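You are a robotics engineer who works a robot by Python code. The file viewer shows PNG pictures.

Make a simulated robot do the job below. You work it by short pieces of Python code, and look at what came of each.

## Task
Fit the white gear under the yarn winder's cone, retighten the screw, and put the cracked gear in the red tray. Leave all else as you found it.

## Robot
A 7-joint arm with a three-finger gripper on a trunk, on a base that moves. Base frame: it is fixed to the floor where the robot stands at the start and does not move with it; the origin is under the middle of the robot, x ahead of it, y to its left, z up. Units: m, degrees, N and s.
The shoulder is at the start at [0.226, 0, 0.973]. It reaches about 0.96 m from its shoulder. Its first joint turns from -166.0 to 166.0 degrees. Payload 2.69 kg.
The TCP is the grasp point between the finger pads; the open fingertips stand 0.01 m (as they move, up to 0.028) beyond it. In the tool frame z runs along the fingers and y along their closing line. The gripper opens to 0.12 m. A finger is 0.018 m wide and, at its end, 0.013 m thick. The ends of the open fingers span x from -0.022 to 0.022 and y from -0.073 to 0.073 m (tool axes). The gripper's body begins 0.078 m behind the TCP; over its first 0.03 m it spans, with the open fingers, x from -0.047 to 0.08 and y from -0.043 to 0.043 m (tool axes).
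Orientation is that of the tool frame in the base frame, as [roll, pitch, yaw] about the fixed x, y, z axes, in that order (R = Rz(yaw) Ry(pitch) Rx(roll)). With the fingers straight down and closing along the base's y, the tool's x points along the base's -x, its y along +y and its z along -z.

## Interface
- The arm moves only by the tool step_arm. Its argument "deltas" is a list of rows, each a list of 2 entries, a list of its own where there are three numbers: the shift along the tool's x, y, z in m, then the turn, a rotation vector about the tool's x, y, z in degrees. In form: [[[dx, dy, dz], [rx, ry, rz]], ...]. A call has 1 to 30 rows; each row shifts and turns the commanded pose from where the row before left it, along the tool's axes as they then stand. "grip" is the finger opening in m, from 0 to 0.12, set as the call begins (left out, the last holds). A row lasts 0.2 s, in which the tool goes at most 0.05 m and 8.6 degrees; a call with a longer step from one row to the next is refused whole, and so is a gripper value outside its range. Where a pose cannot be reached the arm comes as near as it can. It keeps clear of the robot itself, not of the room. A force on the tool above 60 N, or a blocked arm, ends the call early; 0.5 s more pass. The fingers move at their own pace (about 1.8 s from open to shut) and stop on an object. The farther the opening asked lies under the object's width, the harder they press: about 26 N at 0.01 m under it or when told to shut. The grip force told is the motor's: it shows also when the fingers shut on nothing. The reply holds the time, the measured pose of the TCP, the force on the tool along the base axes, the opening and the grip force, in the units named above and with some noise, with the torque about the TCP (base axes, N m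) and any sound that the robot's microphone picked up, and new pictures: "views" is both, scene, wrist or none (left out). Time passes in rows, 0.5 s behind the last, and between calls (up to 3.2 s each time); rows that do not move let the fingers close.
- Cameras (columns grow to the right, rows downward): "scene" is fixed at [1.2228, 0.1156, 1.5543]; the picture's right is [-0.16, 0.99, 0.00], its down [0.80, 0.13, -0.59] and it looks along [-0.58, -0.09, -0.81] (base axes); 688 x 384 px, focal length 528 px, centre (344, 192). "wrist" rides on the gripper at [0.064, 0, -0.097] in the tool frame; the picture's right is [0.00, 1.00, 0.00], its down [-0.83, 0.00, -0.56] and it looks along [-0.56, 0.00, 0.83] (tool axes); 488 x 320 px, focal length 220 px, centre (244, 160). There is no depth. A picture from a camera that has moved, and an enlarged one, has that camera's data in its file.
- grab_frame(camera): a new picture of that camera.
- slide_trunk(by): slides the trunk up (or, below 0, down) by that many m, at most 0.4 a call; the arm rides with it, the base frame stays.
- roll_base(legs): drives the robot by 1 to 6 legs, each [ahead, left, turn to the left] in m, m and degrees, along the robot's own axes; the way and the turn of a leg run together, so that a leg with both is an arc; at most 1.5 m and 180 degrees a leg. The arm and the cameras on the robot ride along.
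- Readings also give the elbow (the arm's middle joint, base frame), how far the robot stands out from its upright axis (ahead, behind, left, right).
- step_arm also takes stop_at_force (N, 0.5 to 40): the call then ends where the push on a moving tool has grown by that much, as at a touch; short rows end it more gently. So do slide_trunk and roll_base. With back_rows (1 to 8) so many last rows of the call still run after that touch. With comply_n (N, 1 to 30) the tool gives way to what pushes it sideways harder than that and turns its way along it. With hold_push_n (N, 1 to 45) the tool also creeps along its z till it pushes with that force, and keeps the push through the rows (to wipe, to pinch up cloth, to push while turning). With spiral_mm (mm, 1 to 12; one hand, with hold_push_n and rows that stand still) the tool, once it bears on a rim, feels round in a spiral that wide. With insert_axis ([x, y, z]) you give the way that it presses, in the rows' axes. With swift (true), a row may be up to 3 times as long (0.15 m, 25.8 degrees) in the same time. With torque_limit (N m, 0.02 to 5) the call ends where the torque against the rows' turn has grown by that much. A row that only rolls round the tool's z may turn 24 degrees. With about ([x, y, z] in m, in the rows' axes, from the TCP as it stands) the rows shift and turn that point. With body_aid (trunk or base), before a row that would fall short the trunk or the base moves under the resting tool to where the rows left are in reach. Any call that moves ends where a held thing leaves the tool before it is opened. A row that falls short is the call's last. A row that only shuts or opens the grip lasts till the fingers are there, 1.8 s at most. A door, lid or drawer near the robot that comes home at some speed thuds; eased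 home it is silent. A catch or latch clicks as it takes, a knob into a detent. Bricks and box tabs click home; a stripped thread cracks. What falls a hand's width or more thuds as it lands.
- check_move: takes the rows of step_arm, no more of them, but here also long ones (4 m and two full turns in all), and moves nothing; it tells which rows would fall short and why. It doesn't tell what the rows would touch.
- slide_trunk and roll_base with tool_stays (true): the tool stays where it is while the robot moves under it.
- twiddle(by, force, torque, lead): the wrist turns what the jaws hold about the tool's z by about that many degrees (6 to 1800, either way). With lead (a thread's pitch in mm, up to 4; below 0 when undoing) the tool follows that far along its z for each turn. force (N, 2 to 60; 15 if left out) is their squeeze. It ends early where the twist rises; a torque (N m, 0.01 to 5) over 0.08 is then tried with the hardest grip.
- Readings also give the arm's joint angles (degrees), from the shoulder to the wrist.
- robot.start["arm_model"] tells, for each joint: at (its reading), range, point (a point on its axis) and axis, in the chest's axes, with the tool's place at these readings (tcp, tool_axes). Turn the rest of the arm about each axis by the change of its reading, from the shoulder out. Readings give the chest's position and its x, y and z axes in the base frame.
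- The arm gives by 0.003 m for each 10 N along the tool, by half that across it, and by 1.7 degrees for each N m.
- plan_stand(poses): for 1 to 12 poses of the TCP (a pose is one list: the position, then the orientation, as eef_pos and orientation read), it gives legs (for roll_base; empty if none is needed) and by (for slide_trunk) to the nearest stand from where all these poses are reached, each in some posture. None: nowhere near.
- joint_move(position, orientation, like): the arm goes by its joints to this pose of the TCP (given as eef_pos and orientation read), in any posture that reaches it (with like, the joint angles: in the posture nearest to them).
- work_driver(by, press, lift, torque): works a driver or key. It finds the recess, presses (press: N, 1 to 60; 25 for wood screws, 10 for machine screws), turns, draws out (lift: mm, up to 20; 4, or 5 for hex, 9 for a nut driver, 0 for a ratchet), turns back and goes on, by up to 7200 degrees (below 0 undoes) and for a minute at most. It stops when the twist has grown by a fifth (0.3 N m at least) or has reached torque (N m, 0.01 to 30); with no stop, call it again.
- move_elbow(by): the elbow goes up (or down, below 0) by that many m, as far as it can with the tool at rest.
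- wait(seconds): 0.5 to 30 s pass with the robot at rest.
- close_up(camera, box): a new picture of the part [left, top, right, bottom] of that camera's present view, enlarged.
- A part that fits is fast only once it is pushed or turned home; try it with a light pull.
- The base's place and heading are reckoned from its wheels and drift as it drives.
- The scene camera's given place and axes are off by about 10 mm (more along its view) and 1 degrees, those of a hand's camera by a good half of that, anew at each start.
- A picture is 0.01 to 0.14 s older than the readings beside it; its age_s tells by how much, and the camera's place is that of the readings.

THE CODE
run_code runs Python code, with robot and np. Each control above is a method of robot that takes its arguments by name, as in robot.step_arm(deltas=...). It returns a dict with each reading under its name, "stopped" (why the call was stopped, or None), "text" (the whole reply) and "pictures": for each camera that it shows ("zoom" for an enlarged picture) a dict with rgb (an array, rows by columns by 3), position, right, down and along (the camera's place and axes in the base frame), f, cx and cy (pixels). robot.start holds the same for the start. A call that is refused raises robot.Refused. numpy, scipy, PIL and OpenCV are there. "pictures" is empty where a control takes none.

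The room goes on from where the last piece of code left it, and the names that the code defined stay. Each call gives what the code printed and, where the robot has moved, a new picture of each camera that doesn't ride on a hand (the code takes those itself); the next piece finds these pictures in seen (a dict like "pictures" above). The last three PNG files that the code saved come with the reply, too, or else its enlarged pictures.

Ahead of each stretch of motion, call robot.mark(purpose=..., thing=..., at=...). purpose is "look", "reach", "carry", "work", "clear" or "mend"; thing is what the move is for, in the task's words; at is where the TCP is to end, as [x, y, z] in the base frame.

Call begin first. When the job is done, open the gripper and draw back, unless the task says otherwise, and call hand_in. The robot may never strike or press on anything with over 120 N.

Request:
begin()

```text
The code runs in /workdir/runs/start0.
t: 0.0
eef_pos: [0.5272, 0.3075, 0.9937]
orientation: [180.0, 0.0, -180.0]
wrist_force: [0.1, 0.4, 0.4]
ft_torque: [0.02, -0.01, 0.0]
gripper_width: 0.1197
grasp_force: 0.1
joint angles: [-101.2, 107.8, 64.5, 103.5, -114.6, -109.1, -10.6]
elbow: [0.193, 0.3381, 1.1008]
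trunk travel left (down, up): [-0.55, 0.063]
robot x, y, heading: [-0.0005, 0.0018, -0.2]
stands out: [0.574, 0.306, 0.405, 0.306]
chest position: [0.1263, -0.0012, 0.973]
chest axes: [[1.0, 0.0, 0.0], [0.0, 1.0, 0.0], [0.0, 0.0, 1.0]]
at 0 s; pictures: scene
```

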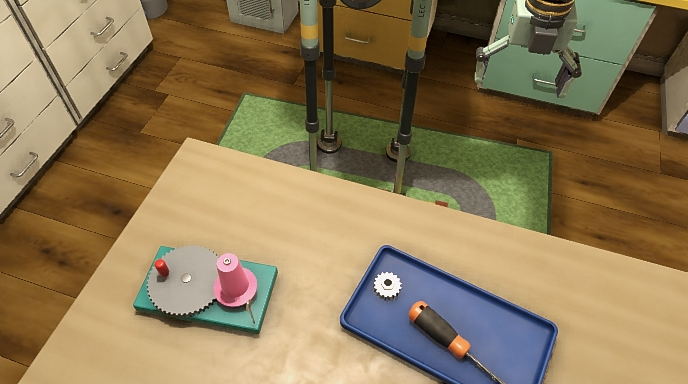

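```python
print(robot.start.keys())
print(robot.start['arm_model'])
from PIL import Image
def save(p,name):
    Image.fromarray(np.asarray(p['rgb']).astype(np.uint8)).save(name)
r=robot.close_up(camera='scene',box=[120,225,300,345]); save(r['pictures']['zoom'],'a.png'); print(r['text']); print({k:v for k,v in r['pictures']['zoom'].items() if k!='rgb'})
r=robot.close_up(camera='scene',box=[330,234,570,384]); save(r['pictures']['zoom'],'b.png')
r=robot.grab_frame(camera='wrist'); save(r['pictures']['wrist'],'c.png'); print({k:v for k,v in r['pictures']['wrist'].items() if k!='rgb'})
```

```text
dict_keys(['stopped', 'text', 't', 'eef_pos', 'orientation', 'wrist_force', 'ft_torque', 'gripper_width', 'grasp_force', 'joint angles', 'elbow', 'trunk travel left (down, up)', 'robot x, y, heading', 'stands out', 'chest position', 'chest axes', 'pictures', 'arm_model'])
{'at': [-101.16, 107.84, 64.5, 103.53, -114.61, -109.07, -10.63], 'range': [[-164.0, 164.0], [-66.0, 124.0], [-147.0, 147.0], [2.0, 147.0], [-164.0, 164.0], [-115.0, 115.0], [-172.0, 172.0]], 'point': [[0.1, 0.0, 0.1], [0.1, 0.0, 0.0], [0.0801, 0.1009, 0.0331], [0.0658, 0.3378, 0.1247], [0.174, 0.3501, 0.1763], [0.4014, 0.3074, 0.2563], [0.4014, 0.3074, 0.1863]], 'axis': [[0.0, 0.0, -1.0], [0.9811, 0.1935, 0.0], [-0.1842, 0.9339, 0.3063], [0.3689, 0.3546, -0.8592], [0.9288, -0.1745, 0.3268], [-0.1846, -0.9828, -0.0002], [0.0001, 0.0002, -1.0]], 'slides': [False, False, False, False, False, False, False], 'tcp': [0.4014, 0.3074, 0.0209], 'tool_axes': [[-1.0, 0.0, -0.0001], [0.0, 1.0, 0.0002], [0.0001, 0.0002, -1.0]]}
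3.20 times; it has an f, cx and cy of its own
{'position': array([1.2228, 0.1156, 1.5543]), 'right': array([-0.1584,  0.9874,  0.    ]), 'down': array([ 0.7972,  0.1279, -0.5901]), 'along': array([-0.5826, -0.0935, -0.8074]), 'f': 1688.1, 'cx': 772.8, 'cy': -105.6, 'age_s': 0.115}
{'position': array([0.4635, 0.3074, 1.0919]), 'right': array([-4.3e-03,  1.0e+00,  5.0e-04]), 'down': array([0.8317, 0.0034, 0.5553]), 'along': array([ 0.5553,  0.0028, -0.8317]), 'f': 220.5, 'cx': 244.0, 'cy': 160.0, 'age_s': 0.129}
at 0 s; pictures: a.png, b.png, c.png
```

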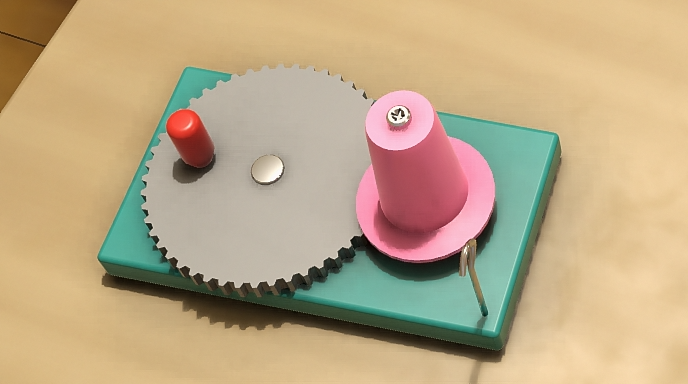

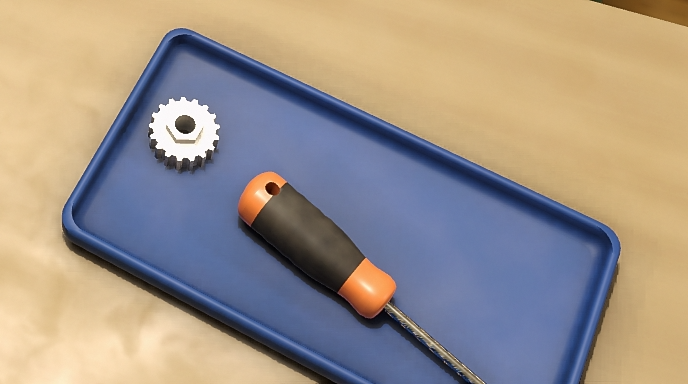

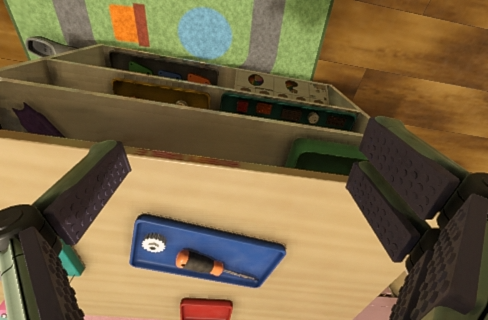

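```python
def zoom(cam,box,name):
    r=robot.close_up(camera=cam,box=box); p=r['pictures']['zoom']; save(p,name); return p
def ray(p,u,v):
    d=np.array(p['along'])+np.array(p['right'])*(u-p['cx'])/p['f']+np.array(p['down'])*(v-p['cy'])/p['f']
    return np.array(p['position']),d/np.linalg.norm(d)
def onz(p,u,v,z):
    o,d=ray(p,u,v); return o+d*(z-o[2])/d[2]
def proj(p,X):
    d=np.array(X)-np.array(p['position']); z=d@np.array(p['along'])
    return np.array([p['cx']+p['f']*(d@np.array(p['right']))/z,p['cy']+p['f']*(d@np.array(p['down']))/z])
def tri(obs):
    A=np.zeros((3,3));b=np.zeros(3)
    rs=[ray(*o) for o in obs]
    for o,d in rs:
        M=np.eye(3)-np.outer(d,d);A+=M;b+=M@o
    X=np.linalg.solve(A,b)
    return X,[float(np.linalg.norm(np.cross(X-o,d))) for o,d in rs]
z1=zoom('wrist',[120,205,300,320],'a.png')
z2=zoom('scene',[190,240,290,330],'b.png')
z3=zoom('scene',[355,260,425,310],'c.png')
print(z1['rgb'].shape,z2['rgb'].shape,z3['rgb'].shape)
```

```text
(320, 488, 3) (384, 688, 3) (384, 688, 3)
at 0 s; pictures: a.png, b.png, c.png
```

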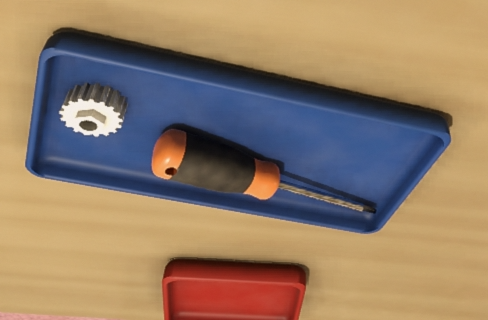

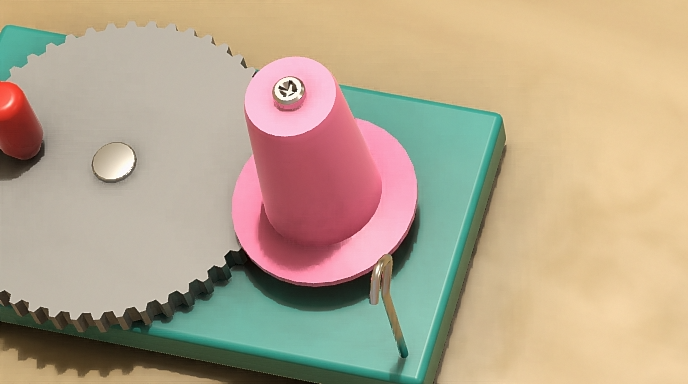

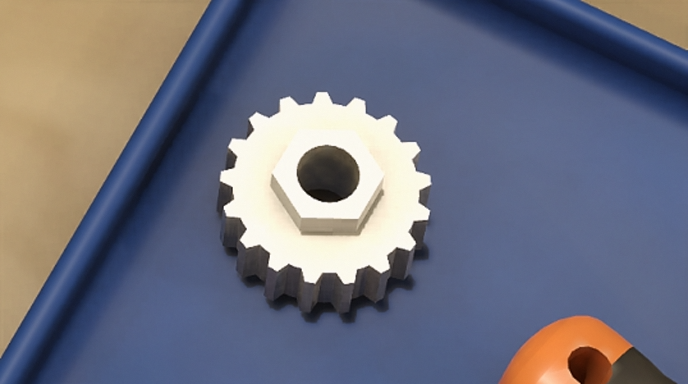

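```python
np.set_printoptions(precision=4,suppress=True)
S=robot.start['pictures']['scene']
print('gear hole',tri([(z3,328,173),(z1,88,126)]))
print('handle hole',tri([(z3,586,364),(z1,171,171)]))
z4=zoom('scene',[330,234,570,384],'b.png')
print('shaft root',tri([(z4,388,308),(z1,280,186)]))
print('tray c',tri([(z4,180,31),(z1,58,35)]),tri([(z4,66,228),(z1,30,172)]),tri([(z4,618,236),(z1,449,133)]))
for z in (0.70,0.72,0.74,0.76):
    print(z,'winder corners',[onz(S,*q,z+.015)[:2] for q in [(161,247),(277,266),(259,331),(135,305)]])
    print('  red tray',onz(z1,165,268,z+.015),onz(z1,307,274,z+.015))
    print('  table edge',onz(S,188,138,z),onz(S,687,271,z),onz(S,20,383,z))
z5=zoom('wrist',[0,190,130,320],'a.png')
z6=zoom('scene',[205,245,255,280],'c.png')
```

```text
gear hole (array([0.8546, 0.1254, 0.8243]), [0.0013791388496637465, 0.0013791388496636478])
handle hole (array([0.8928, 0.1806, 0.8357]), [0.004105529879399506, 0.0041055298793995])
shaft root (array([0.9445, 0.2552, 0.8167]), [0.007974255985648951, 0.00797425598564891])
tray c (array([0.7799, 0.115 , 0.8046]), [0.001135323930788687, 0.0011353239307886505]) (array([0.9259, 0.063 , 0.8176]), [0.0012903447525652177, 0.0012903447525653411]) (array([0.8772, 0.3876, 0.8112]), [0.009238401308535829, 0.009238401308535807])
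0.7 winder corners [array([ 0.7934, -0.2927]), array([ 0.7979, -0.0739]), array([ 0.9203, -0.0752]), array([ 0.9091, -0.2954])]
  red tray [1.3224 0.0852 0.715 ] [1.3387 0.2724 0.715 ]
  table edge [ 0.5167 -0.3403  0.7   ] [0.6828 0.657  0.7   ] [ 1.0583 -0.4313  0.7   ]
0.72 winder corners [array([ 0.8037, -0.283 ]), array([ 0.808 , -0.0694]), array([ 0.9275, -0.0707]), array([ 0.9165, -0.2856])]
  red tray [1.2769 0.097  0.735 ] [1.2922 0.2742 0.735 ]
  table edge [ 0.5333 -0.3296  0.72  ] [0.6955 0.6443 0.72  ] [ 1.0621 -0.4185  0.72  ]
0.74 winder corners [array([ 0.8139, -0.2732]), array([ 0.8182, -0.0649]), array([ 0.9347, -0.0661]), array([ 0.924 , -0.2758])]
  red tray [1.2313 0.1088 0.755 ] [1.2458 0.2761 0.755 ]
  table edge [ 0.5498 -0.3189  0.74  ] [0.7081 0.6317 0.74  ] [ 1.066  -0.4057  0.74  ]
0.76 winder corners [array([ 0.8241, -0.2635]), array([ 0.8283, -0.0603]), array([ 0.942 , -0.0616]), array([ 0.9315, -0.266 ])]
  red tray [1.1857 0.1206 0.775 ] [1.1993 0.2779 0.775 ]
  table edge [ 0.5663 -0.3082  0.76  ] [0.7207 0.619  0.76  ] [ 1.0698 -0.3929  0.76  ]
at 0 s; pictures: b.png, a.png, c.png
```

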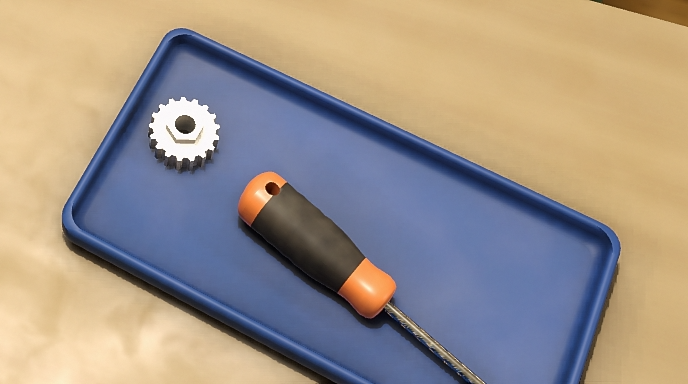

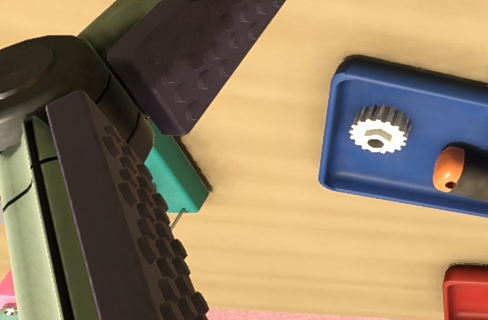

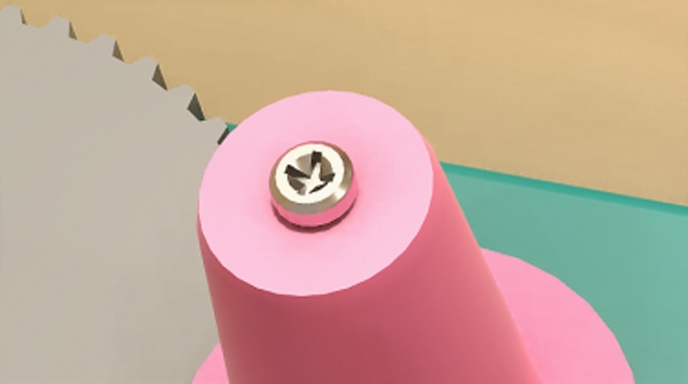

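```python
from scipy.spatial.transform import Rotation as Rot, Slerp
from scipy.optimize import least_squares
AM=robot.start['arm_model']
Q0=np.array(AM['at']);RNG=np.array(AM['range']);PT=np.array(AM['point']);AX=np.array(AM['axis']);AX/=np.linalg.norm(AX,axis=1)[:,None]
def fk(q,chest=np.zeros(3),Rc=np.eye(3)):
    R=np.eye(3);t=np.zeros(3);pts=[]
    for i in range(7):
        pts.append(R@PT[i]+t)
        Ri=Rot.from_rotvec(AX[i]*np.radians(q[i]-Q0[i])).as_matrix()
        t=t+R@(PT[i]-Ri@PT[i]);R=R@Ri
    p=R@np.array(AM['tcp'])+t;Rt=R@np.array(AM['tool_axes']).T
    return Rc@p+chest,Rc@Rt,(Rc@np.array(pts).T).T+chest
print(fk(np.zeros(7)))
for z in (0.78,0.79,0.80):
    print(z,'screw',onz(z6,312,175,z+.10),'cone base',onz(z2,325,200,z+.035))
    print(' butt',onz(z4,250,185,z+.02),onz(z1,153,150,z+.02),'root',onz(z4,386,304,z+.012),onz(z1,280,186,z+.012),'tip',onz(z1,376,210,z+.004))
    W0=r['pictures']['wrist']
    print(' edge wrist',onz(W0,0,130,z),onz(W0,345,177,z),'scene',onz(S,188,138,z),onz(S,687,271,z))
    print(' red',onz(z1,165,280,z+.015),onz(z1,307,285,z+.015))
print('cabinet',onz(S,152,45,0),onz(S,0,220,0))
g1=zoom('scene',[440,0,620,110],'a.png')
g2=zoom('wrist',[300,100,488,320],'b.png')
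g3=zoom('wrist',[165,235,265,295],'c.png')
```

```text
(array([ 0.0999,  0.0001, -0.9554]), array([[-1.    , -0.0001, -0.0001],
       [-0.0001,  1.    ,  0.0001],
       [ 0.0001,  0.0001, -1.    ]]), array([[ 0.1   ,  0.    ,  0.1   ],
       [ 0.1   ,  0.    ,  0.    ],
       [ 0.1   , -0.    , -0.108 ],
       [ 0.1352, -0.    , -0.36  ],
       [ 0.0999,  0.    , -0.4752],
       [ 0.0999,  0.0001, -0.72  ],
       [ 0.0999,  0.0001, -0.79  ]]))
0.78 screw [ 0.8849 -0.1098  0.88  ] cone base [ 0.8937 -0.1057  0.815 ]
 butt [0.8754 0.1672 0.8   ] [0.9229 0.1571 0.8   ] root [0.9321 0.2504 0.792 ] [0.9907 0.2589 0.792 ] tip [1.0466 0.3487 0.784 ]
 edge wrist [ 0.617 -0.072  0.78 ] [0.7077 0.4898 0.78  ] scene [ 0.5829 -0.2976  0.78  ] [0.7334 0.6063 0.78  ]
 red [1.1669 0.1282 0.795 ] [1.178  0.2792 0.795 ]
0.79 screw [ 0.8899 -0.1064  0.89  ] cone base [ 0.8982 -0.1027  0.825 ]
 butt [0.88   0.1665 0.81  ] [0.9071 0.1623 0.81  ] root [0.9359 0.2487 0.802 ] [0.9732 0.2605 0.802 ] tip [1.0276 0.3474 0.794 ]
 edge wrist [ 0.6121 -0.0598  0.79  ] [0.6999 0.4839 0.79  ] scene [ 0.5911 -0.2922  0.79  ] [0.7397 0.6    0.79  ]
 red [1.1432 0.1343 0.805 ] [1.154  0.2802 0.805 ]
0.8 screw [ 0.8949 -0.1031  0.9   ] cone base [ 0.9026 -0.0997  0.835 ]
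 butt [0.8846 0.1658 0.82  ] [0.8914 0.1674 0.82  ] root [0.9398 0.2469 0.812 ] [0.9556 0.2621 0.812 ] tip [1.0087 0.346  0.804 ]
 edge wrist [ 0.6072 -0.0477  0.8   ] [0.692  0.4781 0.8   ] scene [ 0.5994 -0.2869  0.8   ] [0.746  0.5936 0.8   ]
 red [1.1196 0.1403 0.815 ] [1.1299 0.2811 0.815 ]
cabinet [-0.5833 -1.0654  0.    ] [ 0.413  -1.2384  0.    ]
at 0 s; pictures: a.png, b.png, c.png
```

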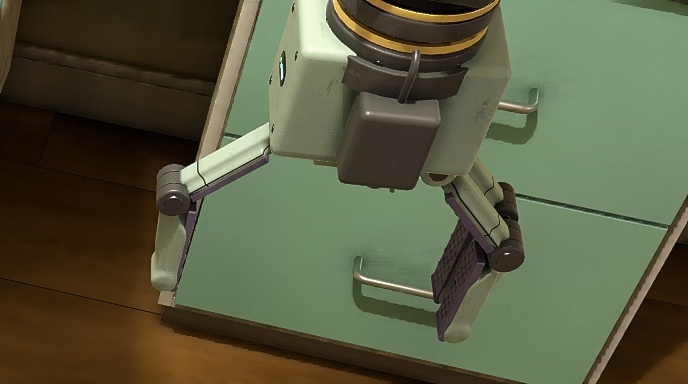

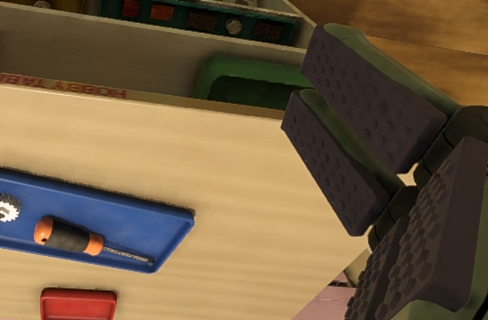

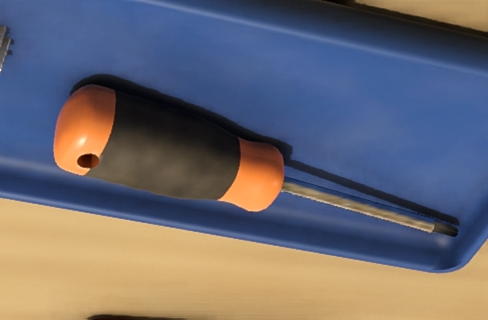

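```python
def frame(z,x):
    z=np.array(z,float);z/=np.linalg.norm(z);x=np.array(x,float);x-=z*(x@z);x/=np.linalg.norm(x)
    return np.column_stack([x,np.cross(z,x),z])
def down(a): return frame([0,0,-1],[np.cos(np.radians(a)),np.sin(np.radians(a)),0])
def rpy(R): return Rot.from_matrix(R).as_euler('xyz',degrees=True)
def RM(o): return Rot.from_euler('xyz',o,degrees=True).as_matrix()
def ik(p,R,q0,chest,w=2e-5):
    def f(q):
        pp,RR,pts=fk(q,chest)
        return np.r_[pp-p,0.2*Rot.from_matrix(RR@R.T).as_rotvec(),w*(q-q0)]
    s=least_squares(f,np.clip(q0,RNG[:,0]+.1,RNG[:,1]-.1),bounds=(RNG[:,0],RNG[:,1]))
    return s.x,np.linalg.norm(s.fun[:6]),fk(s.x,chest)[2]
def simpath(poses,q,chest,n=8,verbose=True):
    p0,R0,_=fk(q,chest)
    for name,p,R in poses:
        sl=Slerp([0,1],Rot.from_matrix([R0,R]));em=0;ez=9
        for s in np.linspace(0,1,n+1)[1:]:
            q,e,pts=ik(p0+(np.array(p)-p0)*s,sl(s).as_matrix(),q,chest);em=max(em,e);ez=min(ez,pts[3][2])
        if verbose: print(f'{name:10s}',np.round(q),'err %.4f'%em,'elbow',pts[3].round(2),'minz %.2f'%ez,'wrist',pts[5].round(2))
        p0,R0=np.array(p),R
    return q
chest=np.array([0.1263+0.22,0,1.036])
for ye,ang,cam in [(0.45,10,-1),(0.45,10,1),(0.35,15,-1),(0.5,0,-1)]:
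    print('---',ye,ang,cam)
    E=np.array([0.5994+(ye+0.2869)*0.1665,ye,0.82]);d=np.array([np.cos(np.radians(ang)),np.sin(np.radians(ang)),0])
    o=0 if cam>0 else 180
    simpath([('top',[0.91,0.2,0.835],down(56+o)),('edge',E+0.02*d+[0,0,0.015],down(ang+o)),('ax',E-0.03*d,frame(d-[0,0,.08],[0,0,cam])),('up',E+[0,-.1,.3],down(ang+o)),('screw',[0.895,-0.103,1.12],down(ang+o))],Q0,chest)
```

```text
--- 0.45 10 -1
top        [-75. 100.  93. 102. -99. -85. -83.] err 0.0000 elbow [0.57 0.33 1.1 ] minz 1.10 wrist [0.91 0.2  1.07]
edge       [-104.   97.   91.   94.  -97.  -88.    0.] err 0.0000 elbow [0.39 0.36 1.08] minz 1.08 wrist [0.74 0.45 1.07]
ax         [-157.   39.   92.  114. -105.  -45.   59.] err 0.0000 elbow [0.25 0.12 0.76] minz 0.76 wrist [0.46 0.4  0.84]
up         [-108.  121.   68.   93. -123. -107.   -6.] err 0.0000 elbow [0.39 0.3  1.23] minz 0.81 wrist [0.72 0.35 1.36]
screw      [ -42.  124.   73.   90. -125. -104.  -67.] err 0.0000 elbow [0.69 0.17 1.25] minz 1.24 wrist [ 0.9  -0.1   1.36]
--- 0.45 10 1
top        [-74.  88.  83. 102. -89. -97.  96.] err 0.0000 elbow [0.58 0.34 1.03] minz 1.03 wrist [0.91 0.2  1.07]
edge       [-104.   92.   87.   98.  -90.  -92.  172.] err 0.0210 elbow [0.39 0.36 1.05] minz 1.02 wrist [0.74 0.43 1.07]
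ax         [-139.   93.  124.  114.  -53.   29.  159.] err 0.0214 elbow [0.19 0.26 1.04] minz 1.04 wrist [0.46 0.4  0.84]
up         [-109.  124.   71.   93.   54.  104.   -4.] err 0.0001 elbow [0.38 0.29 1.25] minz 1.12 wrist [0.72 0.35 1.36]
screw      [-42. 124.  73.  90.  55. 104. -67.] err 0.0000 elbow [0.69 0.17 1.25] minz 1.25 wrist [ 0.89 -0.1   1.36]
--- 0.35 15 -1
top        [-75. 100.  93. 102. -99. -85. -83.] err 0.0000 elbow [0.57 0.33 1.1 ] minz 1.10 wrist [0.91 0.2  1.07]
edge       [-109.   98.   90.  114.  -97.  -87.  -19.] err 0.0000 elbow [0.36 0.35 1.09] minz 1.09 wrist [0.72 0.36 1.07]
ax         [-164.   71.  121.  134. -164.   -8.  110.] err 0.0004 elbow [0.13 0.12 0.9 ] minz 0.89 wrist [0.45 0.28 0.84]
up         [-113.  124.   60.  108. -133. -103.  -24.] err 0.0028 elbow [0.36 0.28 1.25] minz 1.02 wrist [0.71 0.25 1.36]
screw      [ -42.  124.   73.   90. -125. -104.  -72.] err 0.0000 elbow [0.69 0.17 1.25] minz 1.25 wrist [ 0.9  -0.1   1.36]
--- 0.5 0 -1
top        [-75. 100.  93. 102. -99. -85. -83.] err 0.0000 elbow [0.57 0.33 1.1 ] minz 1.10 wrist [0.91 0.2  1.07]
edge       [-100.   96.   92.   83.  -96.  -89.   17.] err 0.0000 elbow [0.42 0.36 1.07] minz 1.07 wrist [0.75 0.5  1.07]
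ax         [-137.   42.   74.   95. -117.  -59.   70.] err 0.0000 elbow [0.29 0.19 0.77] minz 0.77 wrist [0.47 0.5  0.84]
up         [-104.  120.   73.   83. -120. -108.   11.] err 0.0000 elbow [0.41 0.31 1.23] minz 0.82 wrist [0.73 0.4  1.36]
screw      [ -42.  124.   73.   90. -125. -104.  -57.] err 0.0000 elbow [0.69 0.17 1.25] minz 1.24 wrist [ 0.9  -0.1   1.36]
at 0 s; pictures: none, as the robot has not moved
```

```python
from scipy.interpolate import PchipInterpolator
ST={'r':robot.start}
def upd(r,show=True):
    ST['r']=r
    if show: print('t',r['t'],'pos',r['eef_pos'],'rpy',r['orientation'],'F',r['wrist_force'],'T',r['ft_torque'],'w',r['gripper_width'],'gf',r['grasp_force'],'\n  q',r['joint angles'],'elbow',r['elbow'],'stopped:',r['stopped'])
    return r
def cur(): return np.array(ST['r']['eef_pos'],float),RM(ST['r']['orientation'])
def mkrows(way,v=0.04,w=7.5,start=None,ease=True):
    p0,R0=start if start is not None else cur()
    P=[p0]+[np.array(a[0],float) for a in way];Rs=[R0]
    for a in way: Rs.append(a[1] if a[1] is not None else Rs[-1])
    rr=Rot.from_matrix(Rs)
    seg=[max(np.linalg.norm(P[i+1]-P[i])/v,np.degrees((rr[i].inv()*rr[i+1]).magnitude())/w,1e-3) for i in range(len(P)-1)]
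    T=np.r_[0,np.cumsum(seg)];sl=Slerp(T,rr);ip=PchipInterpolator(T,np.array(P))
    n=max(1,int(np.ceil(T[-1]+(1.5 if ease and T[-1]>1 else 0))))
    while True:
        k=np.arange(n)+.5;sp=np.minimum(1,np.minimum(k,n-k)/1.8) if ease else np.ones(n)
        s=np.clip(np.r_[0,np.cumsum(sp)]/sp.sum()*T[-1],0,T[-1])
        ps=ip(s);rs=sl(s).as_matrix()
        rows=[[(rs[i].T@(ps[i+1]-ps[i])).tolist(),Rot.from_matrix(rs[i].T@rs[i+1]).as_rotvec(degrees=True).tolist()] for i in range(n)]
        if max(np.linalg.norm(a) for a,b in rows)<=min(0.0495,v*1.25) and max(np.linalg.norm(b) for a,b in rows)<=8.5: return rows
        n+=1
def go(way,v=0.04,w=7.5,show=True,chk=False,**kw):
    rows=mkrows(way,v,w)
    if chk: print(len(rows),robot.check_move(deltas=rows[:30])['text']);return
    for i in range(0,len(rows),30):
        r=upd(robot.step_arm(deltas=rows[i:i+30],**kw),show)
        if r['stopped']: print(r['text']);break
    return r
def grab(cam,name=None,sc=1):
    p=robot.grab_frame(camera=cam)['pictures'][cam]
    if name:
        im=Image.fromarray(np.asarray(p['rgb']).astype(np.uint8));im.resize((im.width*sc,im.height*sc),Image.LANCZOS).save(name)
    return p
robot.mark(purpose='reach',thing='screwdriver',at=[0.737,0.287,1.054])
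r=upd(robot.roll_base(legs=[[0.21,-0.02,0]]))
W1=grab('wrist','a.png',2)
r=upd(robot.slide_trunk(by=0.06));print(r['text'])
W2=grab('wrist','b.png',2)
```

```text
t 1.9 pos [0.7364, 0.2864, 0.9943] rpy [180.0, 0.0, 179.9] F [0.1, -0.3, -0.4] T [0.0, 0.01, 0.0] w 0.1197 gf 0.0 
  q [-101.2, 107.8, 64.5, 103.5, -114.6, -109.1, -10.6] elbow [0.4003, 0.3208, 1.098] stopped: None
t 3.2 pos [0.7363, 0.2861, 1.0527] rpy [180.0, 0.0, 179.9] F [0.1, -0.4, 0.0] T [0.03, 0.0, 0.0] w 0.1197 gf 0.1 
  q [-101.2, 108.0, 64.6, 103.5, -114.7, -109.0, -10.6] elbow [0.4002, 0.3148, 1.159] stopped: None
t: 3.2
eef_pos: [0.7363, 0.2861, 1.0527]
orientation: [180.0, 0.0, 179.9]
wrist_force: [0.1, -0.4, 0.0]
ft_torque: [0.03, 0.0, 0.0]
gripper_width: 0.1197
grasp_force: 0.1
joint angles: [-101.2, 108.0, 64.6, 103.5, -114.7, -109.0, -10.6]
elbow: [0.4002, 0.3148, 1.159]
trunk travel left (down, up): [-0.61, 0.003]
robot x, y, heading: [0.2112, -0.0208, -0.4]
stands out: [0.575, 0.306, 0.405, 0.306]
chest position: [0.3345, -0.0199, 1.0317]
chest axes: [[1.0, -0.0018, -0.0002], [0.0018, 1.0, -0.0001], [0.0002, 0.0001, 1.0]]
at 3 s; pictures: scene, a.png, b.png
```

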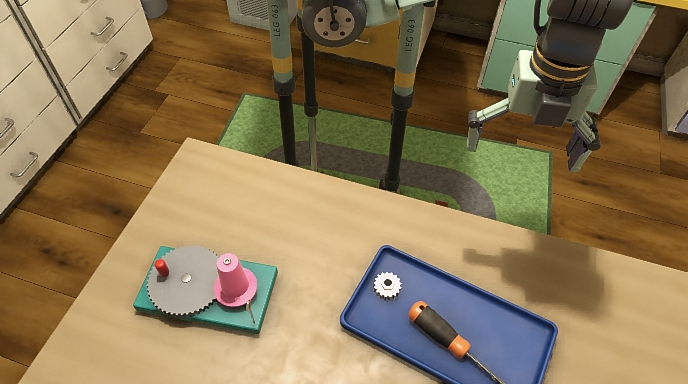

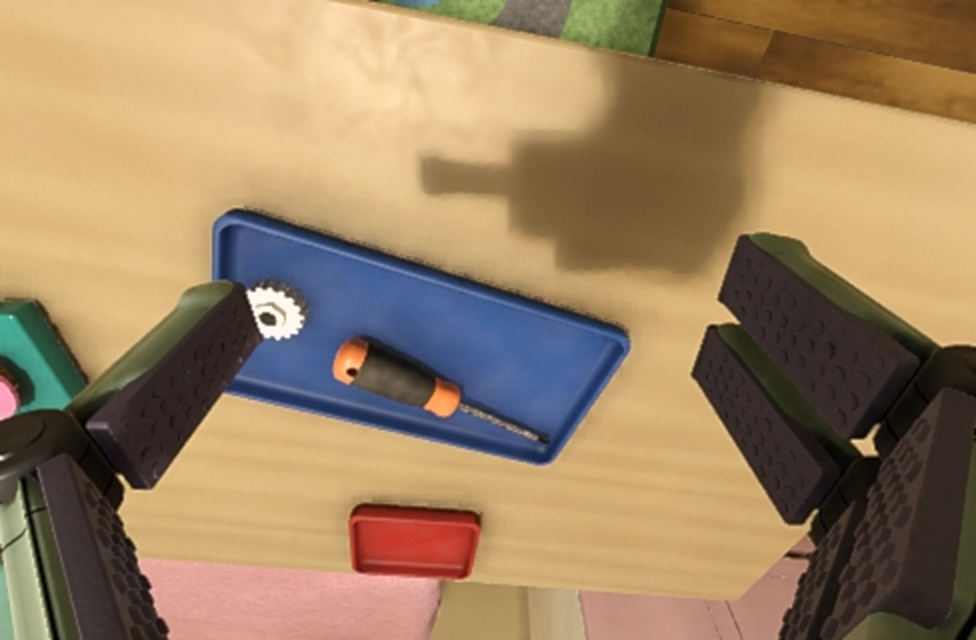

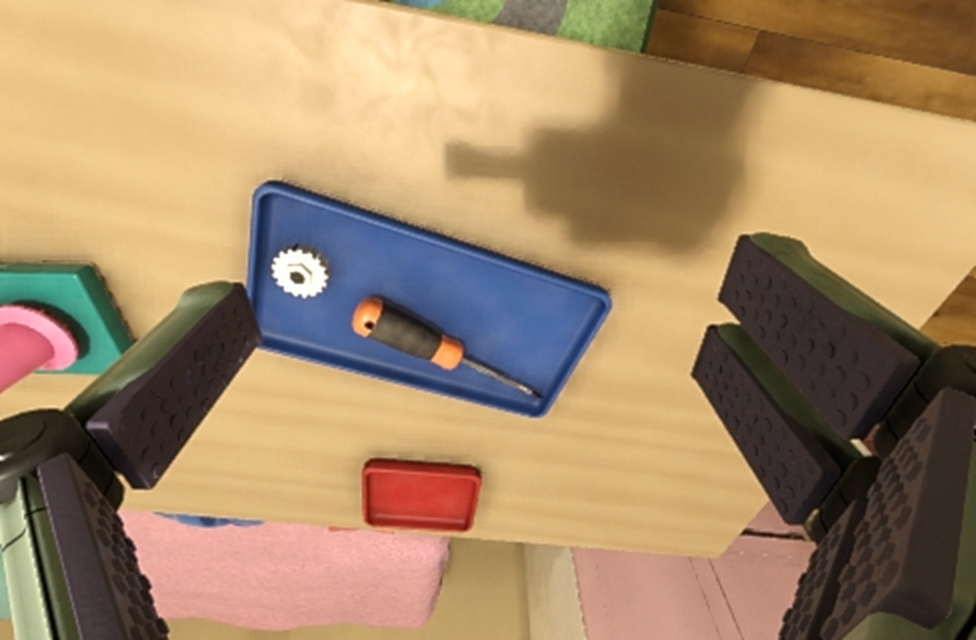

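```python
print('gear',tri([(z1,88,126),(W1,268/2,318/2),(W2,297/2,277/2)]),tri([(z3,328,173),(W2,297/2,277/2)]))
print('hole',tri([(z1,171,171),(W1,351/2,373/2),(W2,368/2,326/2)]),tri([(z3,586,364),(W2,368/2,326/2)]))
print('root',tri([(z1,280,186),(W1,459/2,404/2),(W2,462/2,360/2)]),tri([(z4,386,304),(W2,462/2,360/2)]))
print('tip',tri([(z1,376,210),(W1,549/2,441/2),(W2,540/2,396/2)]))
print('red c1',tri([(z1,168,276),(W1,355/2,513/2),(W2,367/2,465/2)]),'c2',tri([(z1,303,283),(W1,478/2,519/2),(W2,477/2,471/2)]))
for z in (0.80,0.81):
    print('red',[onz(W2,u/2,v/2,z+.015) for u,v in [(364,463),(481,470),(473,531),(364,526)]])
    print('edge',[onz(W2,u/2,v/2,z) for u,v in [(385,1),(975,123)]],[onz(W1,u/2,v/2,z) for u,v in [(372,1),(975,122)]])
y1=zoom('wrist',[165,135,285,215],'a.png')
```

```text
gear (array([0.844 , 0.1316, 0.8318]), [0.00028632594954120736, 0.0006164484841018504, 0.0008068169221048895]) (array([0.8509, 0.1242, 0.818 ]), [5.002783083932527e-06, 5.0027830839271025e-06])
hole (array([0.8868, 0.1855, 0.8402]), [0.0011597905421638656, 0.0008389745601964177, 0.0012828999107433036]) (array([0.8909, 0.1793, 0.832 ]), [0.002540578444988625, 0.002540578444988605])
root (array([0.9372, 0.2631, 0.8223]), [0.0007387849558965473, 0.00016213629940008015, 0.0007205821674476218]) (array([0.9418, 0.2542, 0.8141]), [0.007767315593877257, 0.007767315593877351])
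tip (array([0.9947, 0.3438, 0.8113]), [0.0012355129043050991, 0.0008819872580136607, 0.002078342354882187])
red c1 (array([1.09  , 0.1502, 0.824 ]), [0.0002986476960015734, 0.0008522567904109781, 0.0005667053432556217]) c2 (array([1.0955, 0.2771, 0.8274]), [0.0014840580372221523, 0.0005368812490372488, 0.001975747316169304])
red [array([1.0976, 0.143 , 0.815 ]), array([1.1098, 0.2795, 0.815 ]), array([1.2375, 0.2681, 0.815 ]), array([1.2261, 0.1234, 0.815 ])]
edge [array([0.6594, 0.2197, 0.8   ]), array([0.7307, 0.645 , 0.8   ])] [array([0.6616, 0.2244, 0.8   ]), array([0.7205, 0.5846, 0.8   ])]
red [array([1.0849, 0.1472, 0.825 ]), array([1.0968, 0.2797, 0.825 ]), array([1.2206, 0.2686, 0.825 ]), array([1.2096, 0.1282, 0.825 ])]
edge [array([0.6598, 0.2216, 0.81  ]), array([0.729 , 0.6348, 0.81  ])] [array([0.662 , 0.2266, 0.81  ]), array([0.7189, 0.5744, 0.81  ])]
at 3 s; pictures: a.png
```

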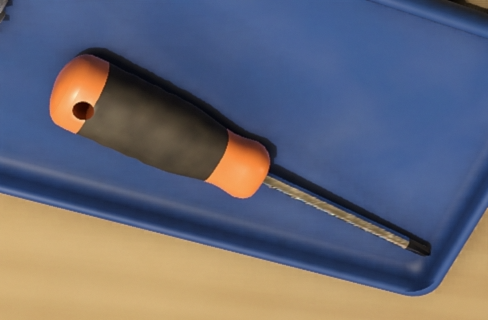

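```python
robot.mark(purpose='reach',thing='screwdriver',at=[0.903,0.216,0.835])
r=go([([0.903,0.216,0.905],down(234))],grip=0.056)
W3=grab('wrist','a.png',2)
S3=zoom('scene',[370,200,570,384],'b.png')
```

```text
t 5.9 pos [0.9029, 0.2155, 0.907] rpy [-180.0, 0.1, -125.9] F [-0.8, -0.3, 0.9] T [0.0, 0.01, 0.01] w 0.0555 gf 0.1 
  q [-76.1, 106.1, 88.7, 95.6, -106.1, -89.6, -73.8] elbow [0.555, 0.3078, 1.1346] stopped: None
at 6 s; pictures: scene, a.png, b.png
```

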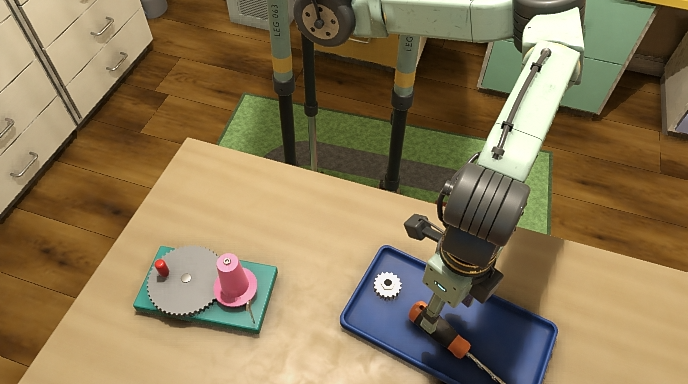

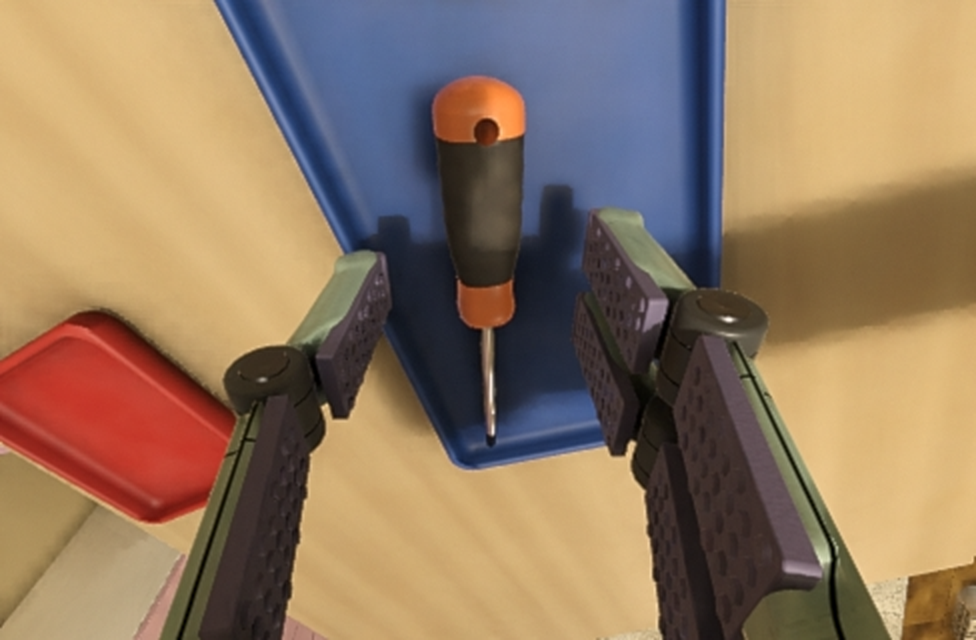

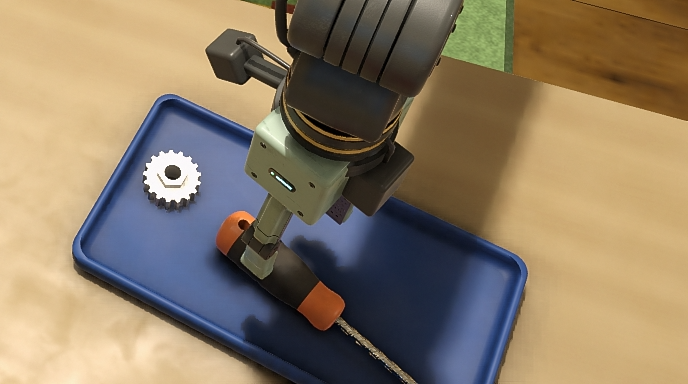

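```python
def totool(X):
    p,R=cur();return R.T@(np.array(X)-p)
def onplane(pic,u,v,P,n):
    o,d=ray(pic,u,v);return o+d*((np.array(P)-o)@n)/(d@n)
p,R=cur()
print('hole',tri([(y1,83,110),(W1,351/2,373/2),(W3,486/2,131/2)]))
print('root',tri([(y1,267,181),(W1,459/2,404/2),(W3,487/2,322/2)]))
print('tip',tri([(y1,431,251),(W1,549/2,441/2),(W3,491/2,446/2)]))
print('cam box',totool(onplane(S3,230,52,p,R[:,1])),'dark box',totool(onplane(S3,395,165,p,R[:,1])))
print('finger tips',[totool(onplane(W3,u/2,v/2,p+R[:,1]*s*0.0278,R[:,1])) for u,v,s in [(384,254,-1),(391,300,-1),(592,210,1),(585,262,1),(580,295,1),(573,335,1),(318,358,-1),(347,416,-1)]])
for z in (0.82,0.825):
    print([totool(onz(W3,u/2,v/2,z)) for u,v in [(479,75),(433,115),(525,115),(441,195),(523,195),(457,280),(514,280),(458,305),(515,305)]])
y2=zoom('wrist',[150,25,330,145],'a.png')
y3=zoom('wrist',[190,155,310,235],'b.png')
```

```text
hole (array([0.8831, 0.1881, 0.8454]), [0.0016059278913016864, 0.0006981358007171337, 0.0018550313288652218])
root (array([0.9366, 0.263 , 0.8243]), [0.0009988324372166481, 0.0010541001300288686, 0.0014359663447696034])
tip (array([0.9912, 0.3446, 0.8161]), [0.0017318581669707436, 0.0012700864775545787, 0.00281354976557161])
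cam box [ 0.0836 -0.     -0.0854] dark box [-0.0333 -0.     -0.0993]
finger tips [array([ 0.0095, -0.0278,  0.0133]), array([-0.0057, -0.0278,  0.014 ]), array([0.0214, 0.0278, 0.0153]), array([0.0065, 0.0278, 0.0149]), array([-0.0044,  0.0278,  0.0154]), array([-0.0203,  0.0278,  0.0172]), array([ 0.0151, -0.0278, -0.039 ]), array([-0.0044, -0.0278, -0.0334])]
[array([ 0.0464, -0.003 ,  0.0869]), array([ 0.0329, -0.0207,  0.0869]), array([0.0331, 0.0145, 0.0869]), array([ 0.0019, -0.0193,  0.087 ]), array([0.0021, 0.0153, 0.087 ]), array([-0.0387, -0.014 ,  0.0871]), array([-0.0386,  0.013 ,  0.0871]), array([-0.0527, -0.014 ,  0.0871]), array([-0.0525,  0.014 ,  0.0871])]
[array([ 0.0468, -0.0029,  0.0819]), array([ 0.0337, -0.0201,  0.0819]), array([0.0338, 0.0141, 0.0819]), array([ 0.0035, -0.0188,  0.082 ]), array([0.0037, 0.0149, 0.082 ]), array([-0.036 , -0.0136,  0.0821]), array([-0.0359,  0.0127,  0.0821]), array([-0.0496, -0.0136,  0.0821]), array([-0.0494,  0.0136,  0.0821])]
at 6 s; pictures: a.png, b.png
```

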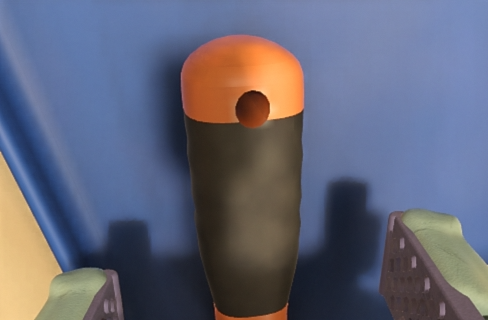

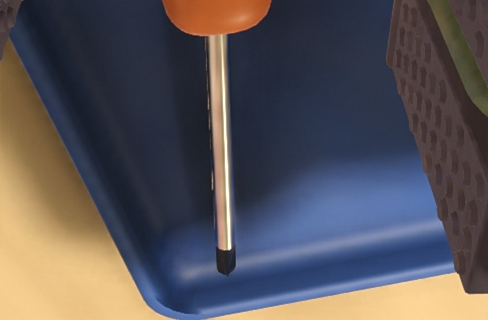

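```python
p2=np.array([0.7363,0.2861,1.0527]);R2=RM([180,0,179.9])
print([R2.T@(onplane(W2,u/2,v/2,p2+R2[:,1]*s*0.0598,R2[:,1])-p2) for u,v,s in [(243,284,-1),(262,341,-1),(739,237,1),(719,295,1),(710,326,1),(693,373,1)]])
print(totool(W3['position']), R.T@W3['along'],R.T@W3['right'])
y4=zoom('wrist',[275,95,365,155],'a.png')
y5=zoom('wrist',[130,115,220,175],'b.png')
```

```text
[array([ 0.0111, -0.0598, -0.0032]), array([-0.006 , -0.0598, -0.0035]), array([0.0225, 0.0598, 0.0004]), array([0.0065, 0.0598, 0.0005]), array([-0.0028,  0.0598, -0.0003]), array([-0.0196,  0.0598,  0.0001])]
[ 0.0616  0.0006 -0.0968] [-0.5561  0.001   0.8311] [0.0048 1.     0.002 ]
at 6 s; pictures: a.png, b.png
```

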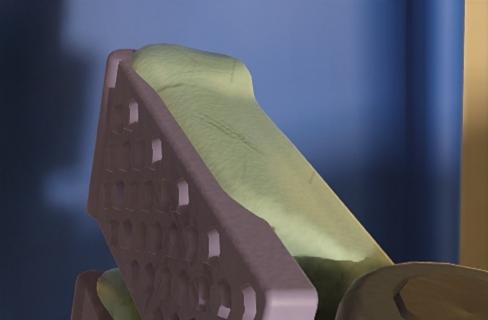

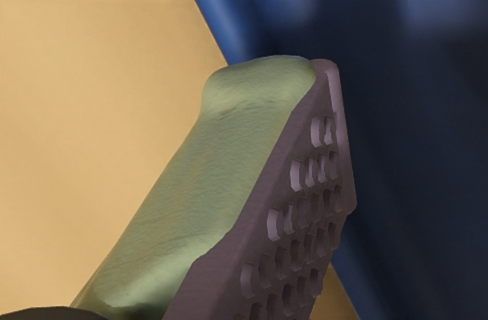

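```python
p,R=cur()
G0=p+R@np.array([-0.003,-0.0018,0]);Rg=down(235.5)
r=go([([G0[0],G0[1],0.846],Rg)])
r=go([([G0[0],G0[1],0.832],Rg)],stop_at_force=4)
def grip(w,n=1):
    return upd(robot.step_arm(deltas=[[[0,0,0],[0,0,0]]]*n,grip=w))
if not r['stopped']: r=grip(0.024)
W4=grab('wrist','a.png',2)
S4=zoom('scene',[370,260,520,384],'b.png')
```

```text
t 7.1 pos [0.9052, 0.2172, 0.8442] rpy [180.0, 0.0, -124.9] F [-0.9, 0.5, 0.4] T [0.01, 0.01, 0.0] w 0.0555 gf 0.1 
  q [-75.7, 101.9, 93.8, 97.4, -101.4, -84.7, -75.9] elbow [0.5567, 0.3111, 1.1048] stopped: None
t 8.0 pos [0.9057, 0.2176, 0.8327] rpy [179.9, 0.2, -124.4] F [0.6, 0.2, 0.3] T [0.02, 0.02, 0.01] w 0.0555 gf 0.2 
  q [-75.6, 101.0, 94.6, 97.3, -100.4, -84.1, -76.4] elbow [0.5608, 0.3137, 1.1005] stopped: None
t 8.8 pos [0.9044, 0.218, 0.8355] rpy [179.9, 0.1, -124.4] F [0.4, -0.8, 1.5] T [0.02, 0.03, 0.03] w 0.0334 gf 21.9 
  q [-75.5, 101.1, 94.6, 97.2, -100.5, -84.2, -76.4] elbow [0.5591, 0.3131, 1.1014] stopped: None
at 9 s; pictures: scene, a.png, b.png
```

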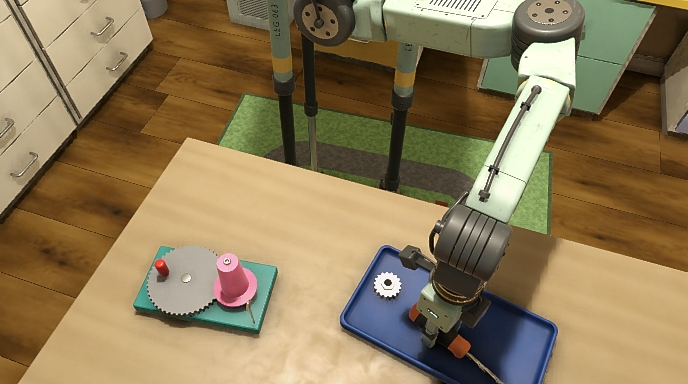

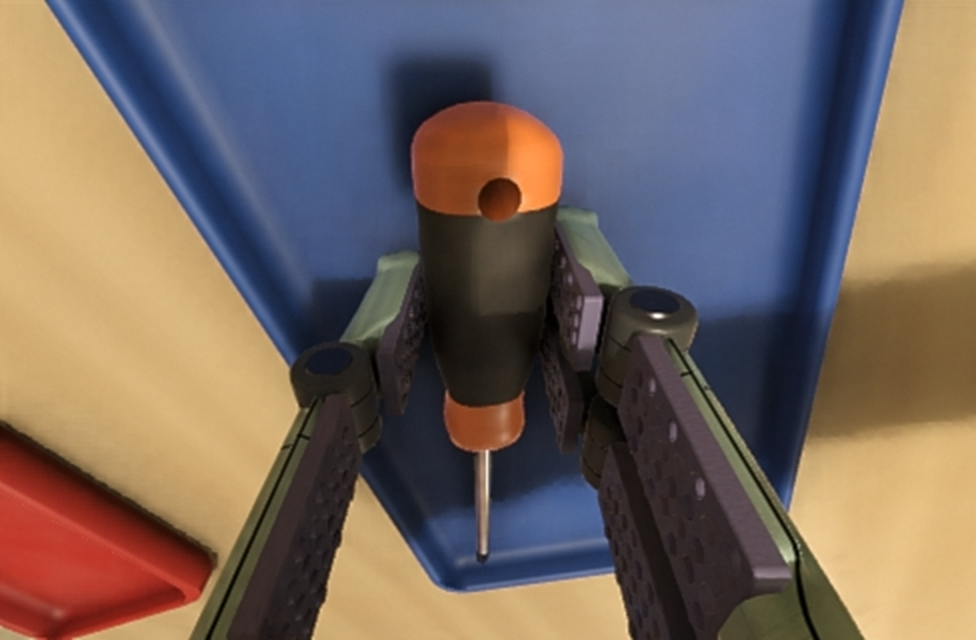

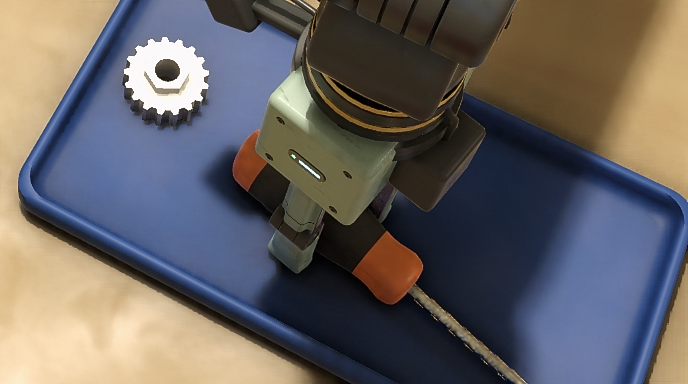

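```python
TRAYP,TRAYR=cur()
robot.mark(purpose='carry',thing='screwdriver',at=[0.706,0.46,0.833])
r=go([([0.895,0.228,0.885],down(233)),([0.80,0.35,0.895],down(205)),([0.706,0.46,0.86],down(180))])
W5=grab('wrist','a.png',2)
S5=zoom('scene',[508,180,688,320],'b.png')
r=upd(robot.wait(seconds=1));print(r['text'])
```

```text
t 11.5 pos [0.7072, 0.456, 0.8574] rpy [-179.8, -0.2, -180.0] F [0.4, -0.1, -0.3] T [0.04, 0.0, 0.03] w 0.0334 gf 21.2 
  q [-106.3, 96.9, 88.2, 91.1, -97.1, -91.8, 14.8] elbow [0.3685, 0.332, 1.0774] stopped: None
t 12.5 pos [0.7075, 0.4562, 0.8573] rpy [-179.8, -0.2, -179.9] F [0.5, -0.2, -1.1] T [-0.03, 0.03, 0.01] w 0.0334 gf 21.4 
  q [-106.2, 96.9, 88.2, 91.0, -97.1, -91.8, 14.8] elbow [0.3705, 0.3306, 1.0747] stopped: None
t: 12.5
eef_pos: [0.7075, 0.4562, 0.8573]
orientation: [-179.8, -0.2, -179.9]
wrist_force: [0.5, -0.2, -1.1]
mean force: [0.28, 0.16, -0.82]
ft_torque: [-0.03, 0.03, 0.01]
gripper_width: 0.0334
grasp_force: 21.4
joint angles: [-106.2, 96.9, 88.2, 91.0, -97.1, -91.8, 14.8]
elbow: [0.3705, 0.3306, 1.0747]
trunk travel left (down, up): [-0.61, 0.003]
robot x, y, heading: [0.2112, -0.0208, -0.4]
stands out: [0.546, 0.306, 0.524, 0.306]
chest position: [0.3358, -0.0203, 1.0332]
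chest axes: [[1.0, -0.0018, 0.0], [0.0018, 1.0, 0.0], [0.0001, 0.0, 1.0]]
at 12 s; pictures: scene, a.png, b.png
```

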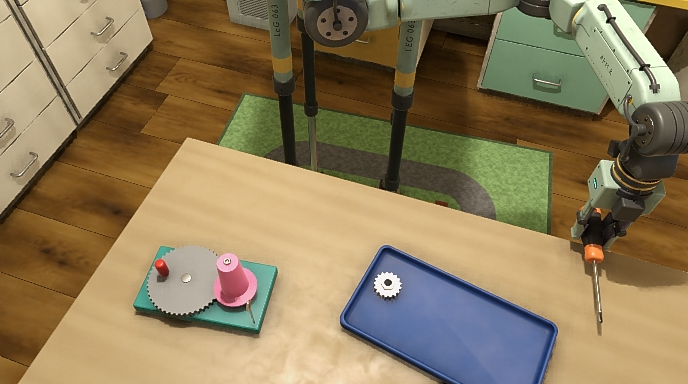

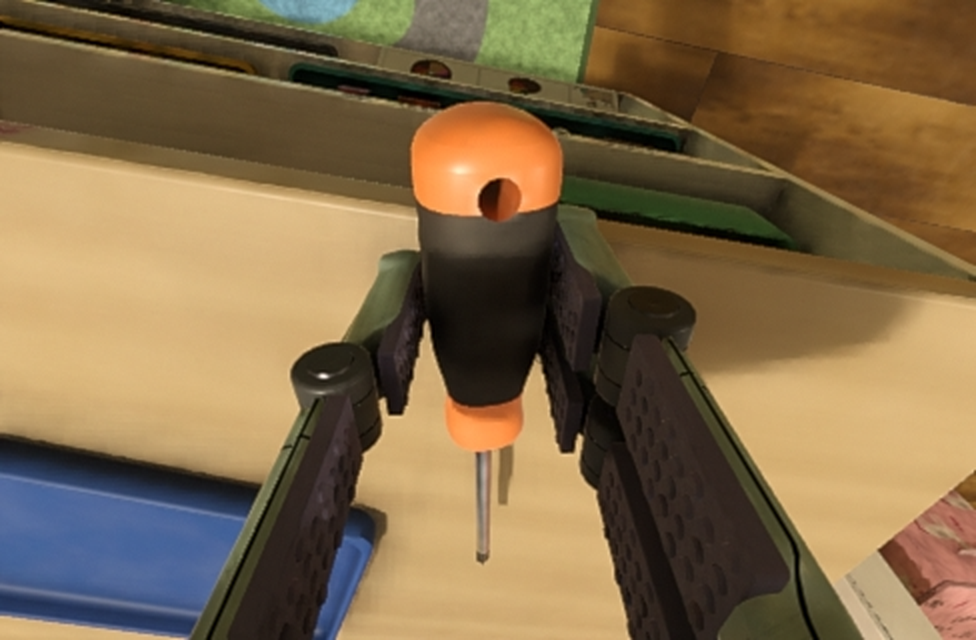

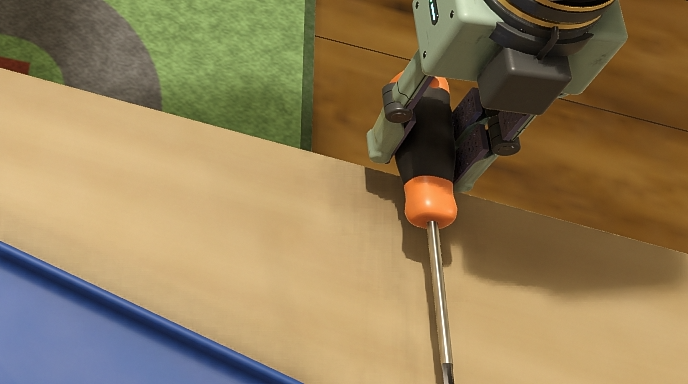

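```python
rr=robot.grab_frame(camera='wrist');print(rr.keys(),rr['text'])
for z in (0.805,0.81):
    print([onz(W5,u/2,v/2,z) for u,v in [(0,142),(410,206),(975,296)]])
p,R=cur()
for zz in (0.004,0.008):
  print('butt',totool(onz(W5,488/2,101/2,p[2]-zz)),'sides',totool(onz(W5,412/2,160/2,p[2]-zz)),totool(onz(W5,564/2,160/2,p[2]-zz)))
# driver in the tray from W3,W4
print('hole',tri([(W3,486/2,131/2),(W4,499/2,199/2)]),'tip',tri([(W3,491/2,446/2),(W4,483/2,563/2)]))
print('tray corner',tri([(W3,468/2,469/2),(W4,455/2,591/2)]))
y=zoom('wrist',[120,50,300,170],'a.png')
```

```text
dict_keys(['stopped', 'text', 'taken', 'pictures']) taken
[array([0.6769, 0.3   , 0.805 ]), array([0.6972, 0.4301, 0.805 ]), array([0.7321, 0.6483, 0.805 ])]
[array([0.6758, 0.3053, 0.81  ]), array([0.6955, 0.431 , 0.81  ]), array([0.7291, 0.6419, 0.81  ])]
butt [0.0497 0.0011 0.0042] sides [ 0.0378 -0.0158  0.0042] [0.0379 0.018  0.0041]
butt [0.0491 0.0011 0.0082] sides [ 0.0368 -0.0164  0.0082] [0.0369 0.0186 0.0081]
hole (array([0.8843, 0.1891, 0.8479]), [0.00020552294954522498, 0.00020552294954515236]) tip (array([0.9918, 0.3412, 0.8217]), [0.0013989961549458474, 0.0013989961549457463])
tray corner (array([1.0107, 0.344 , 0.8283]), [0.0008961691552825773, 0.0008961691552827375])
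at 12 s; pictures: a.png
```

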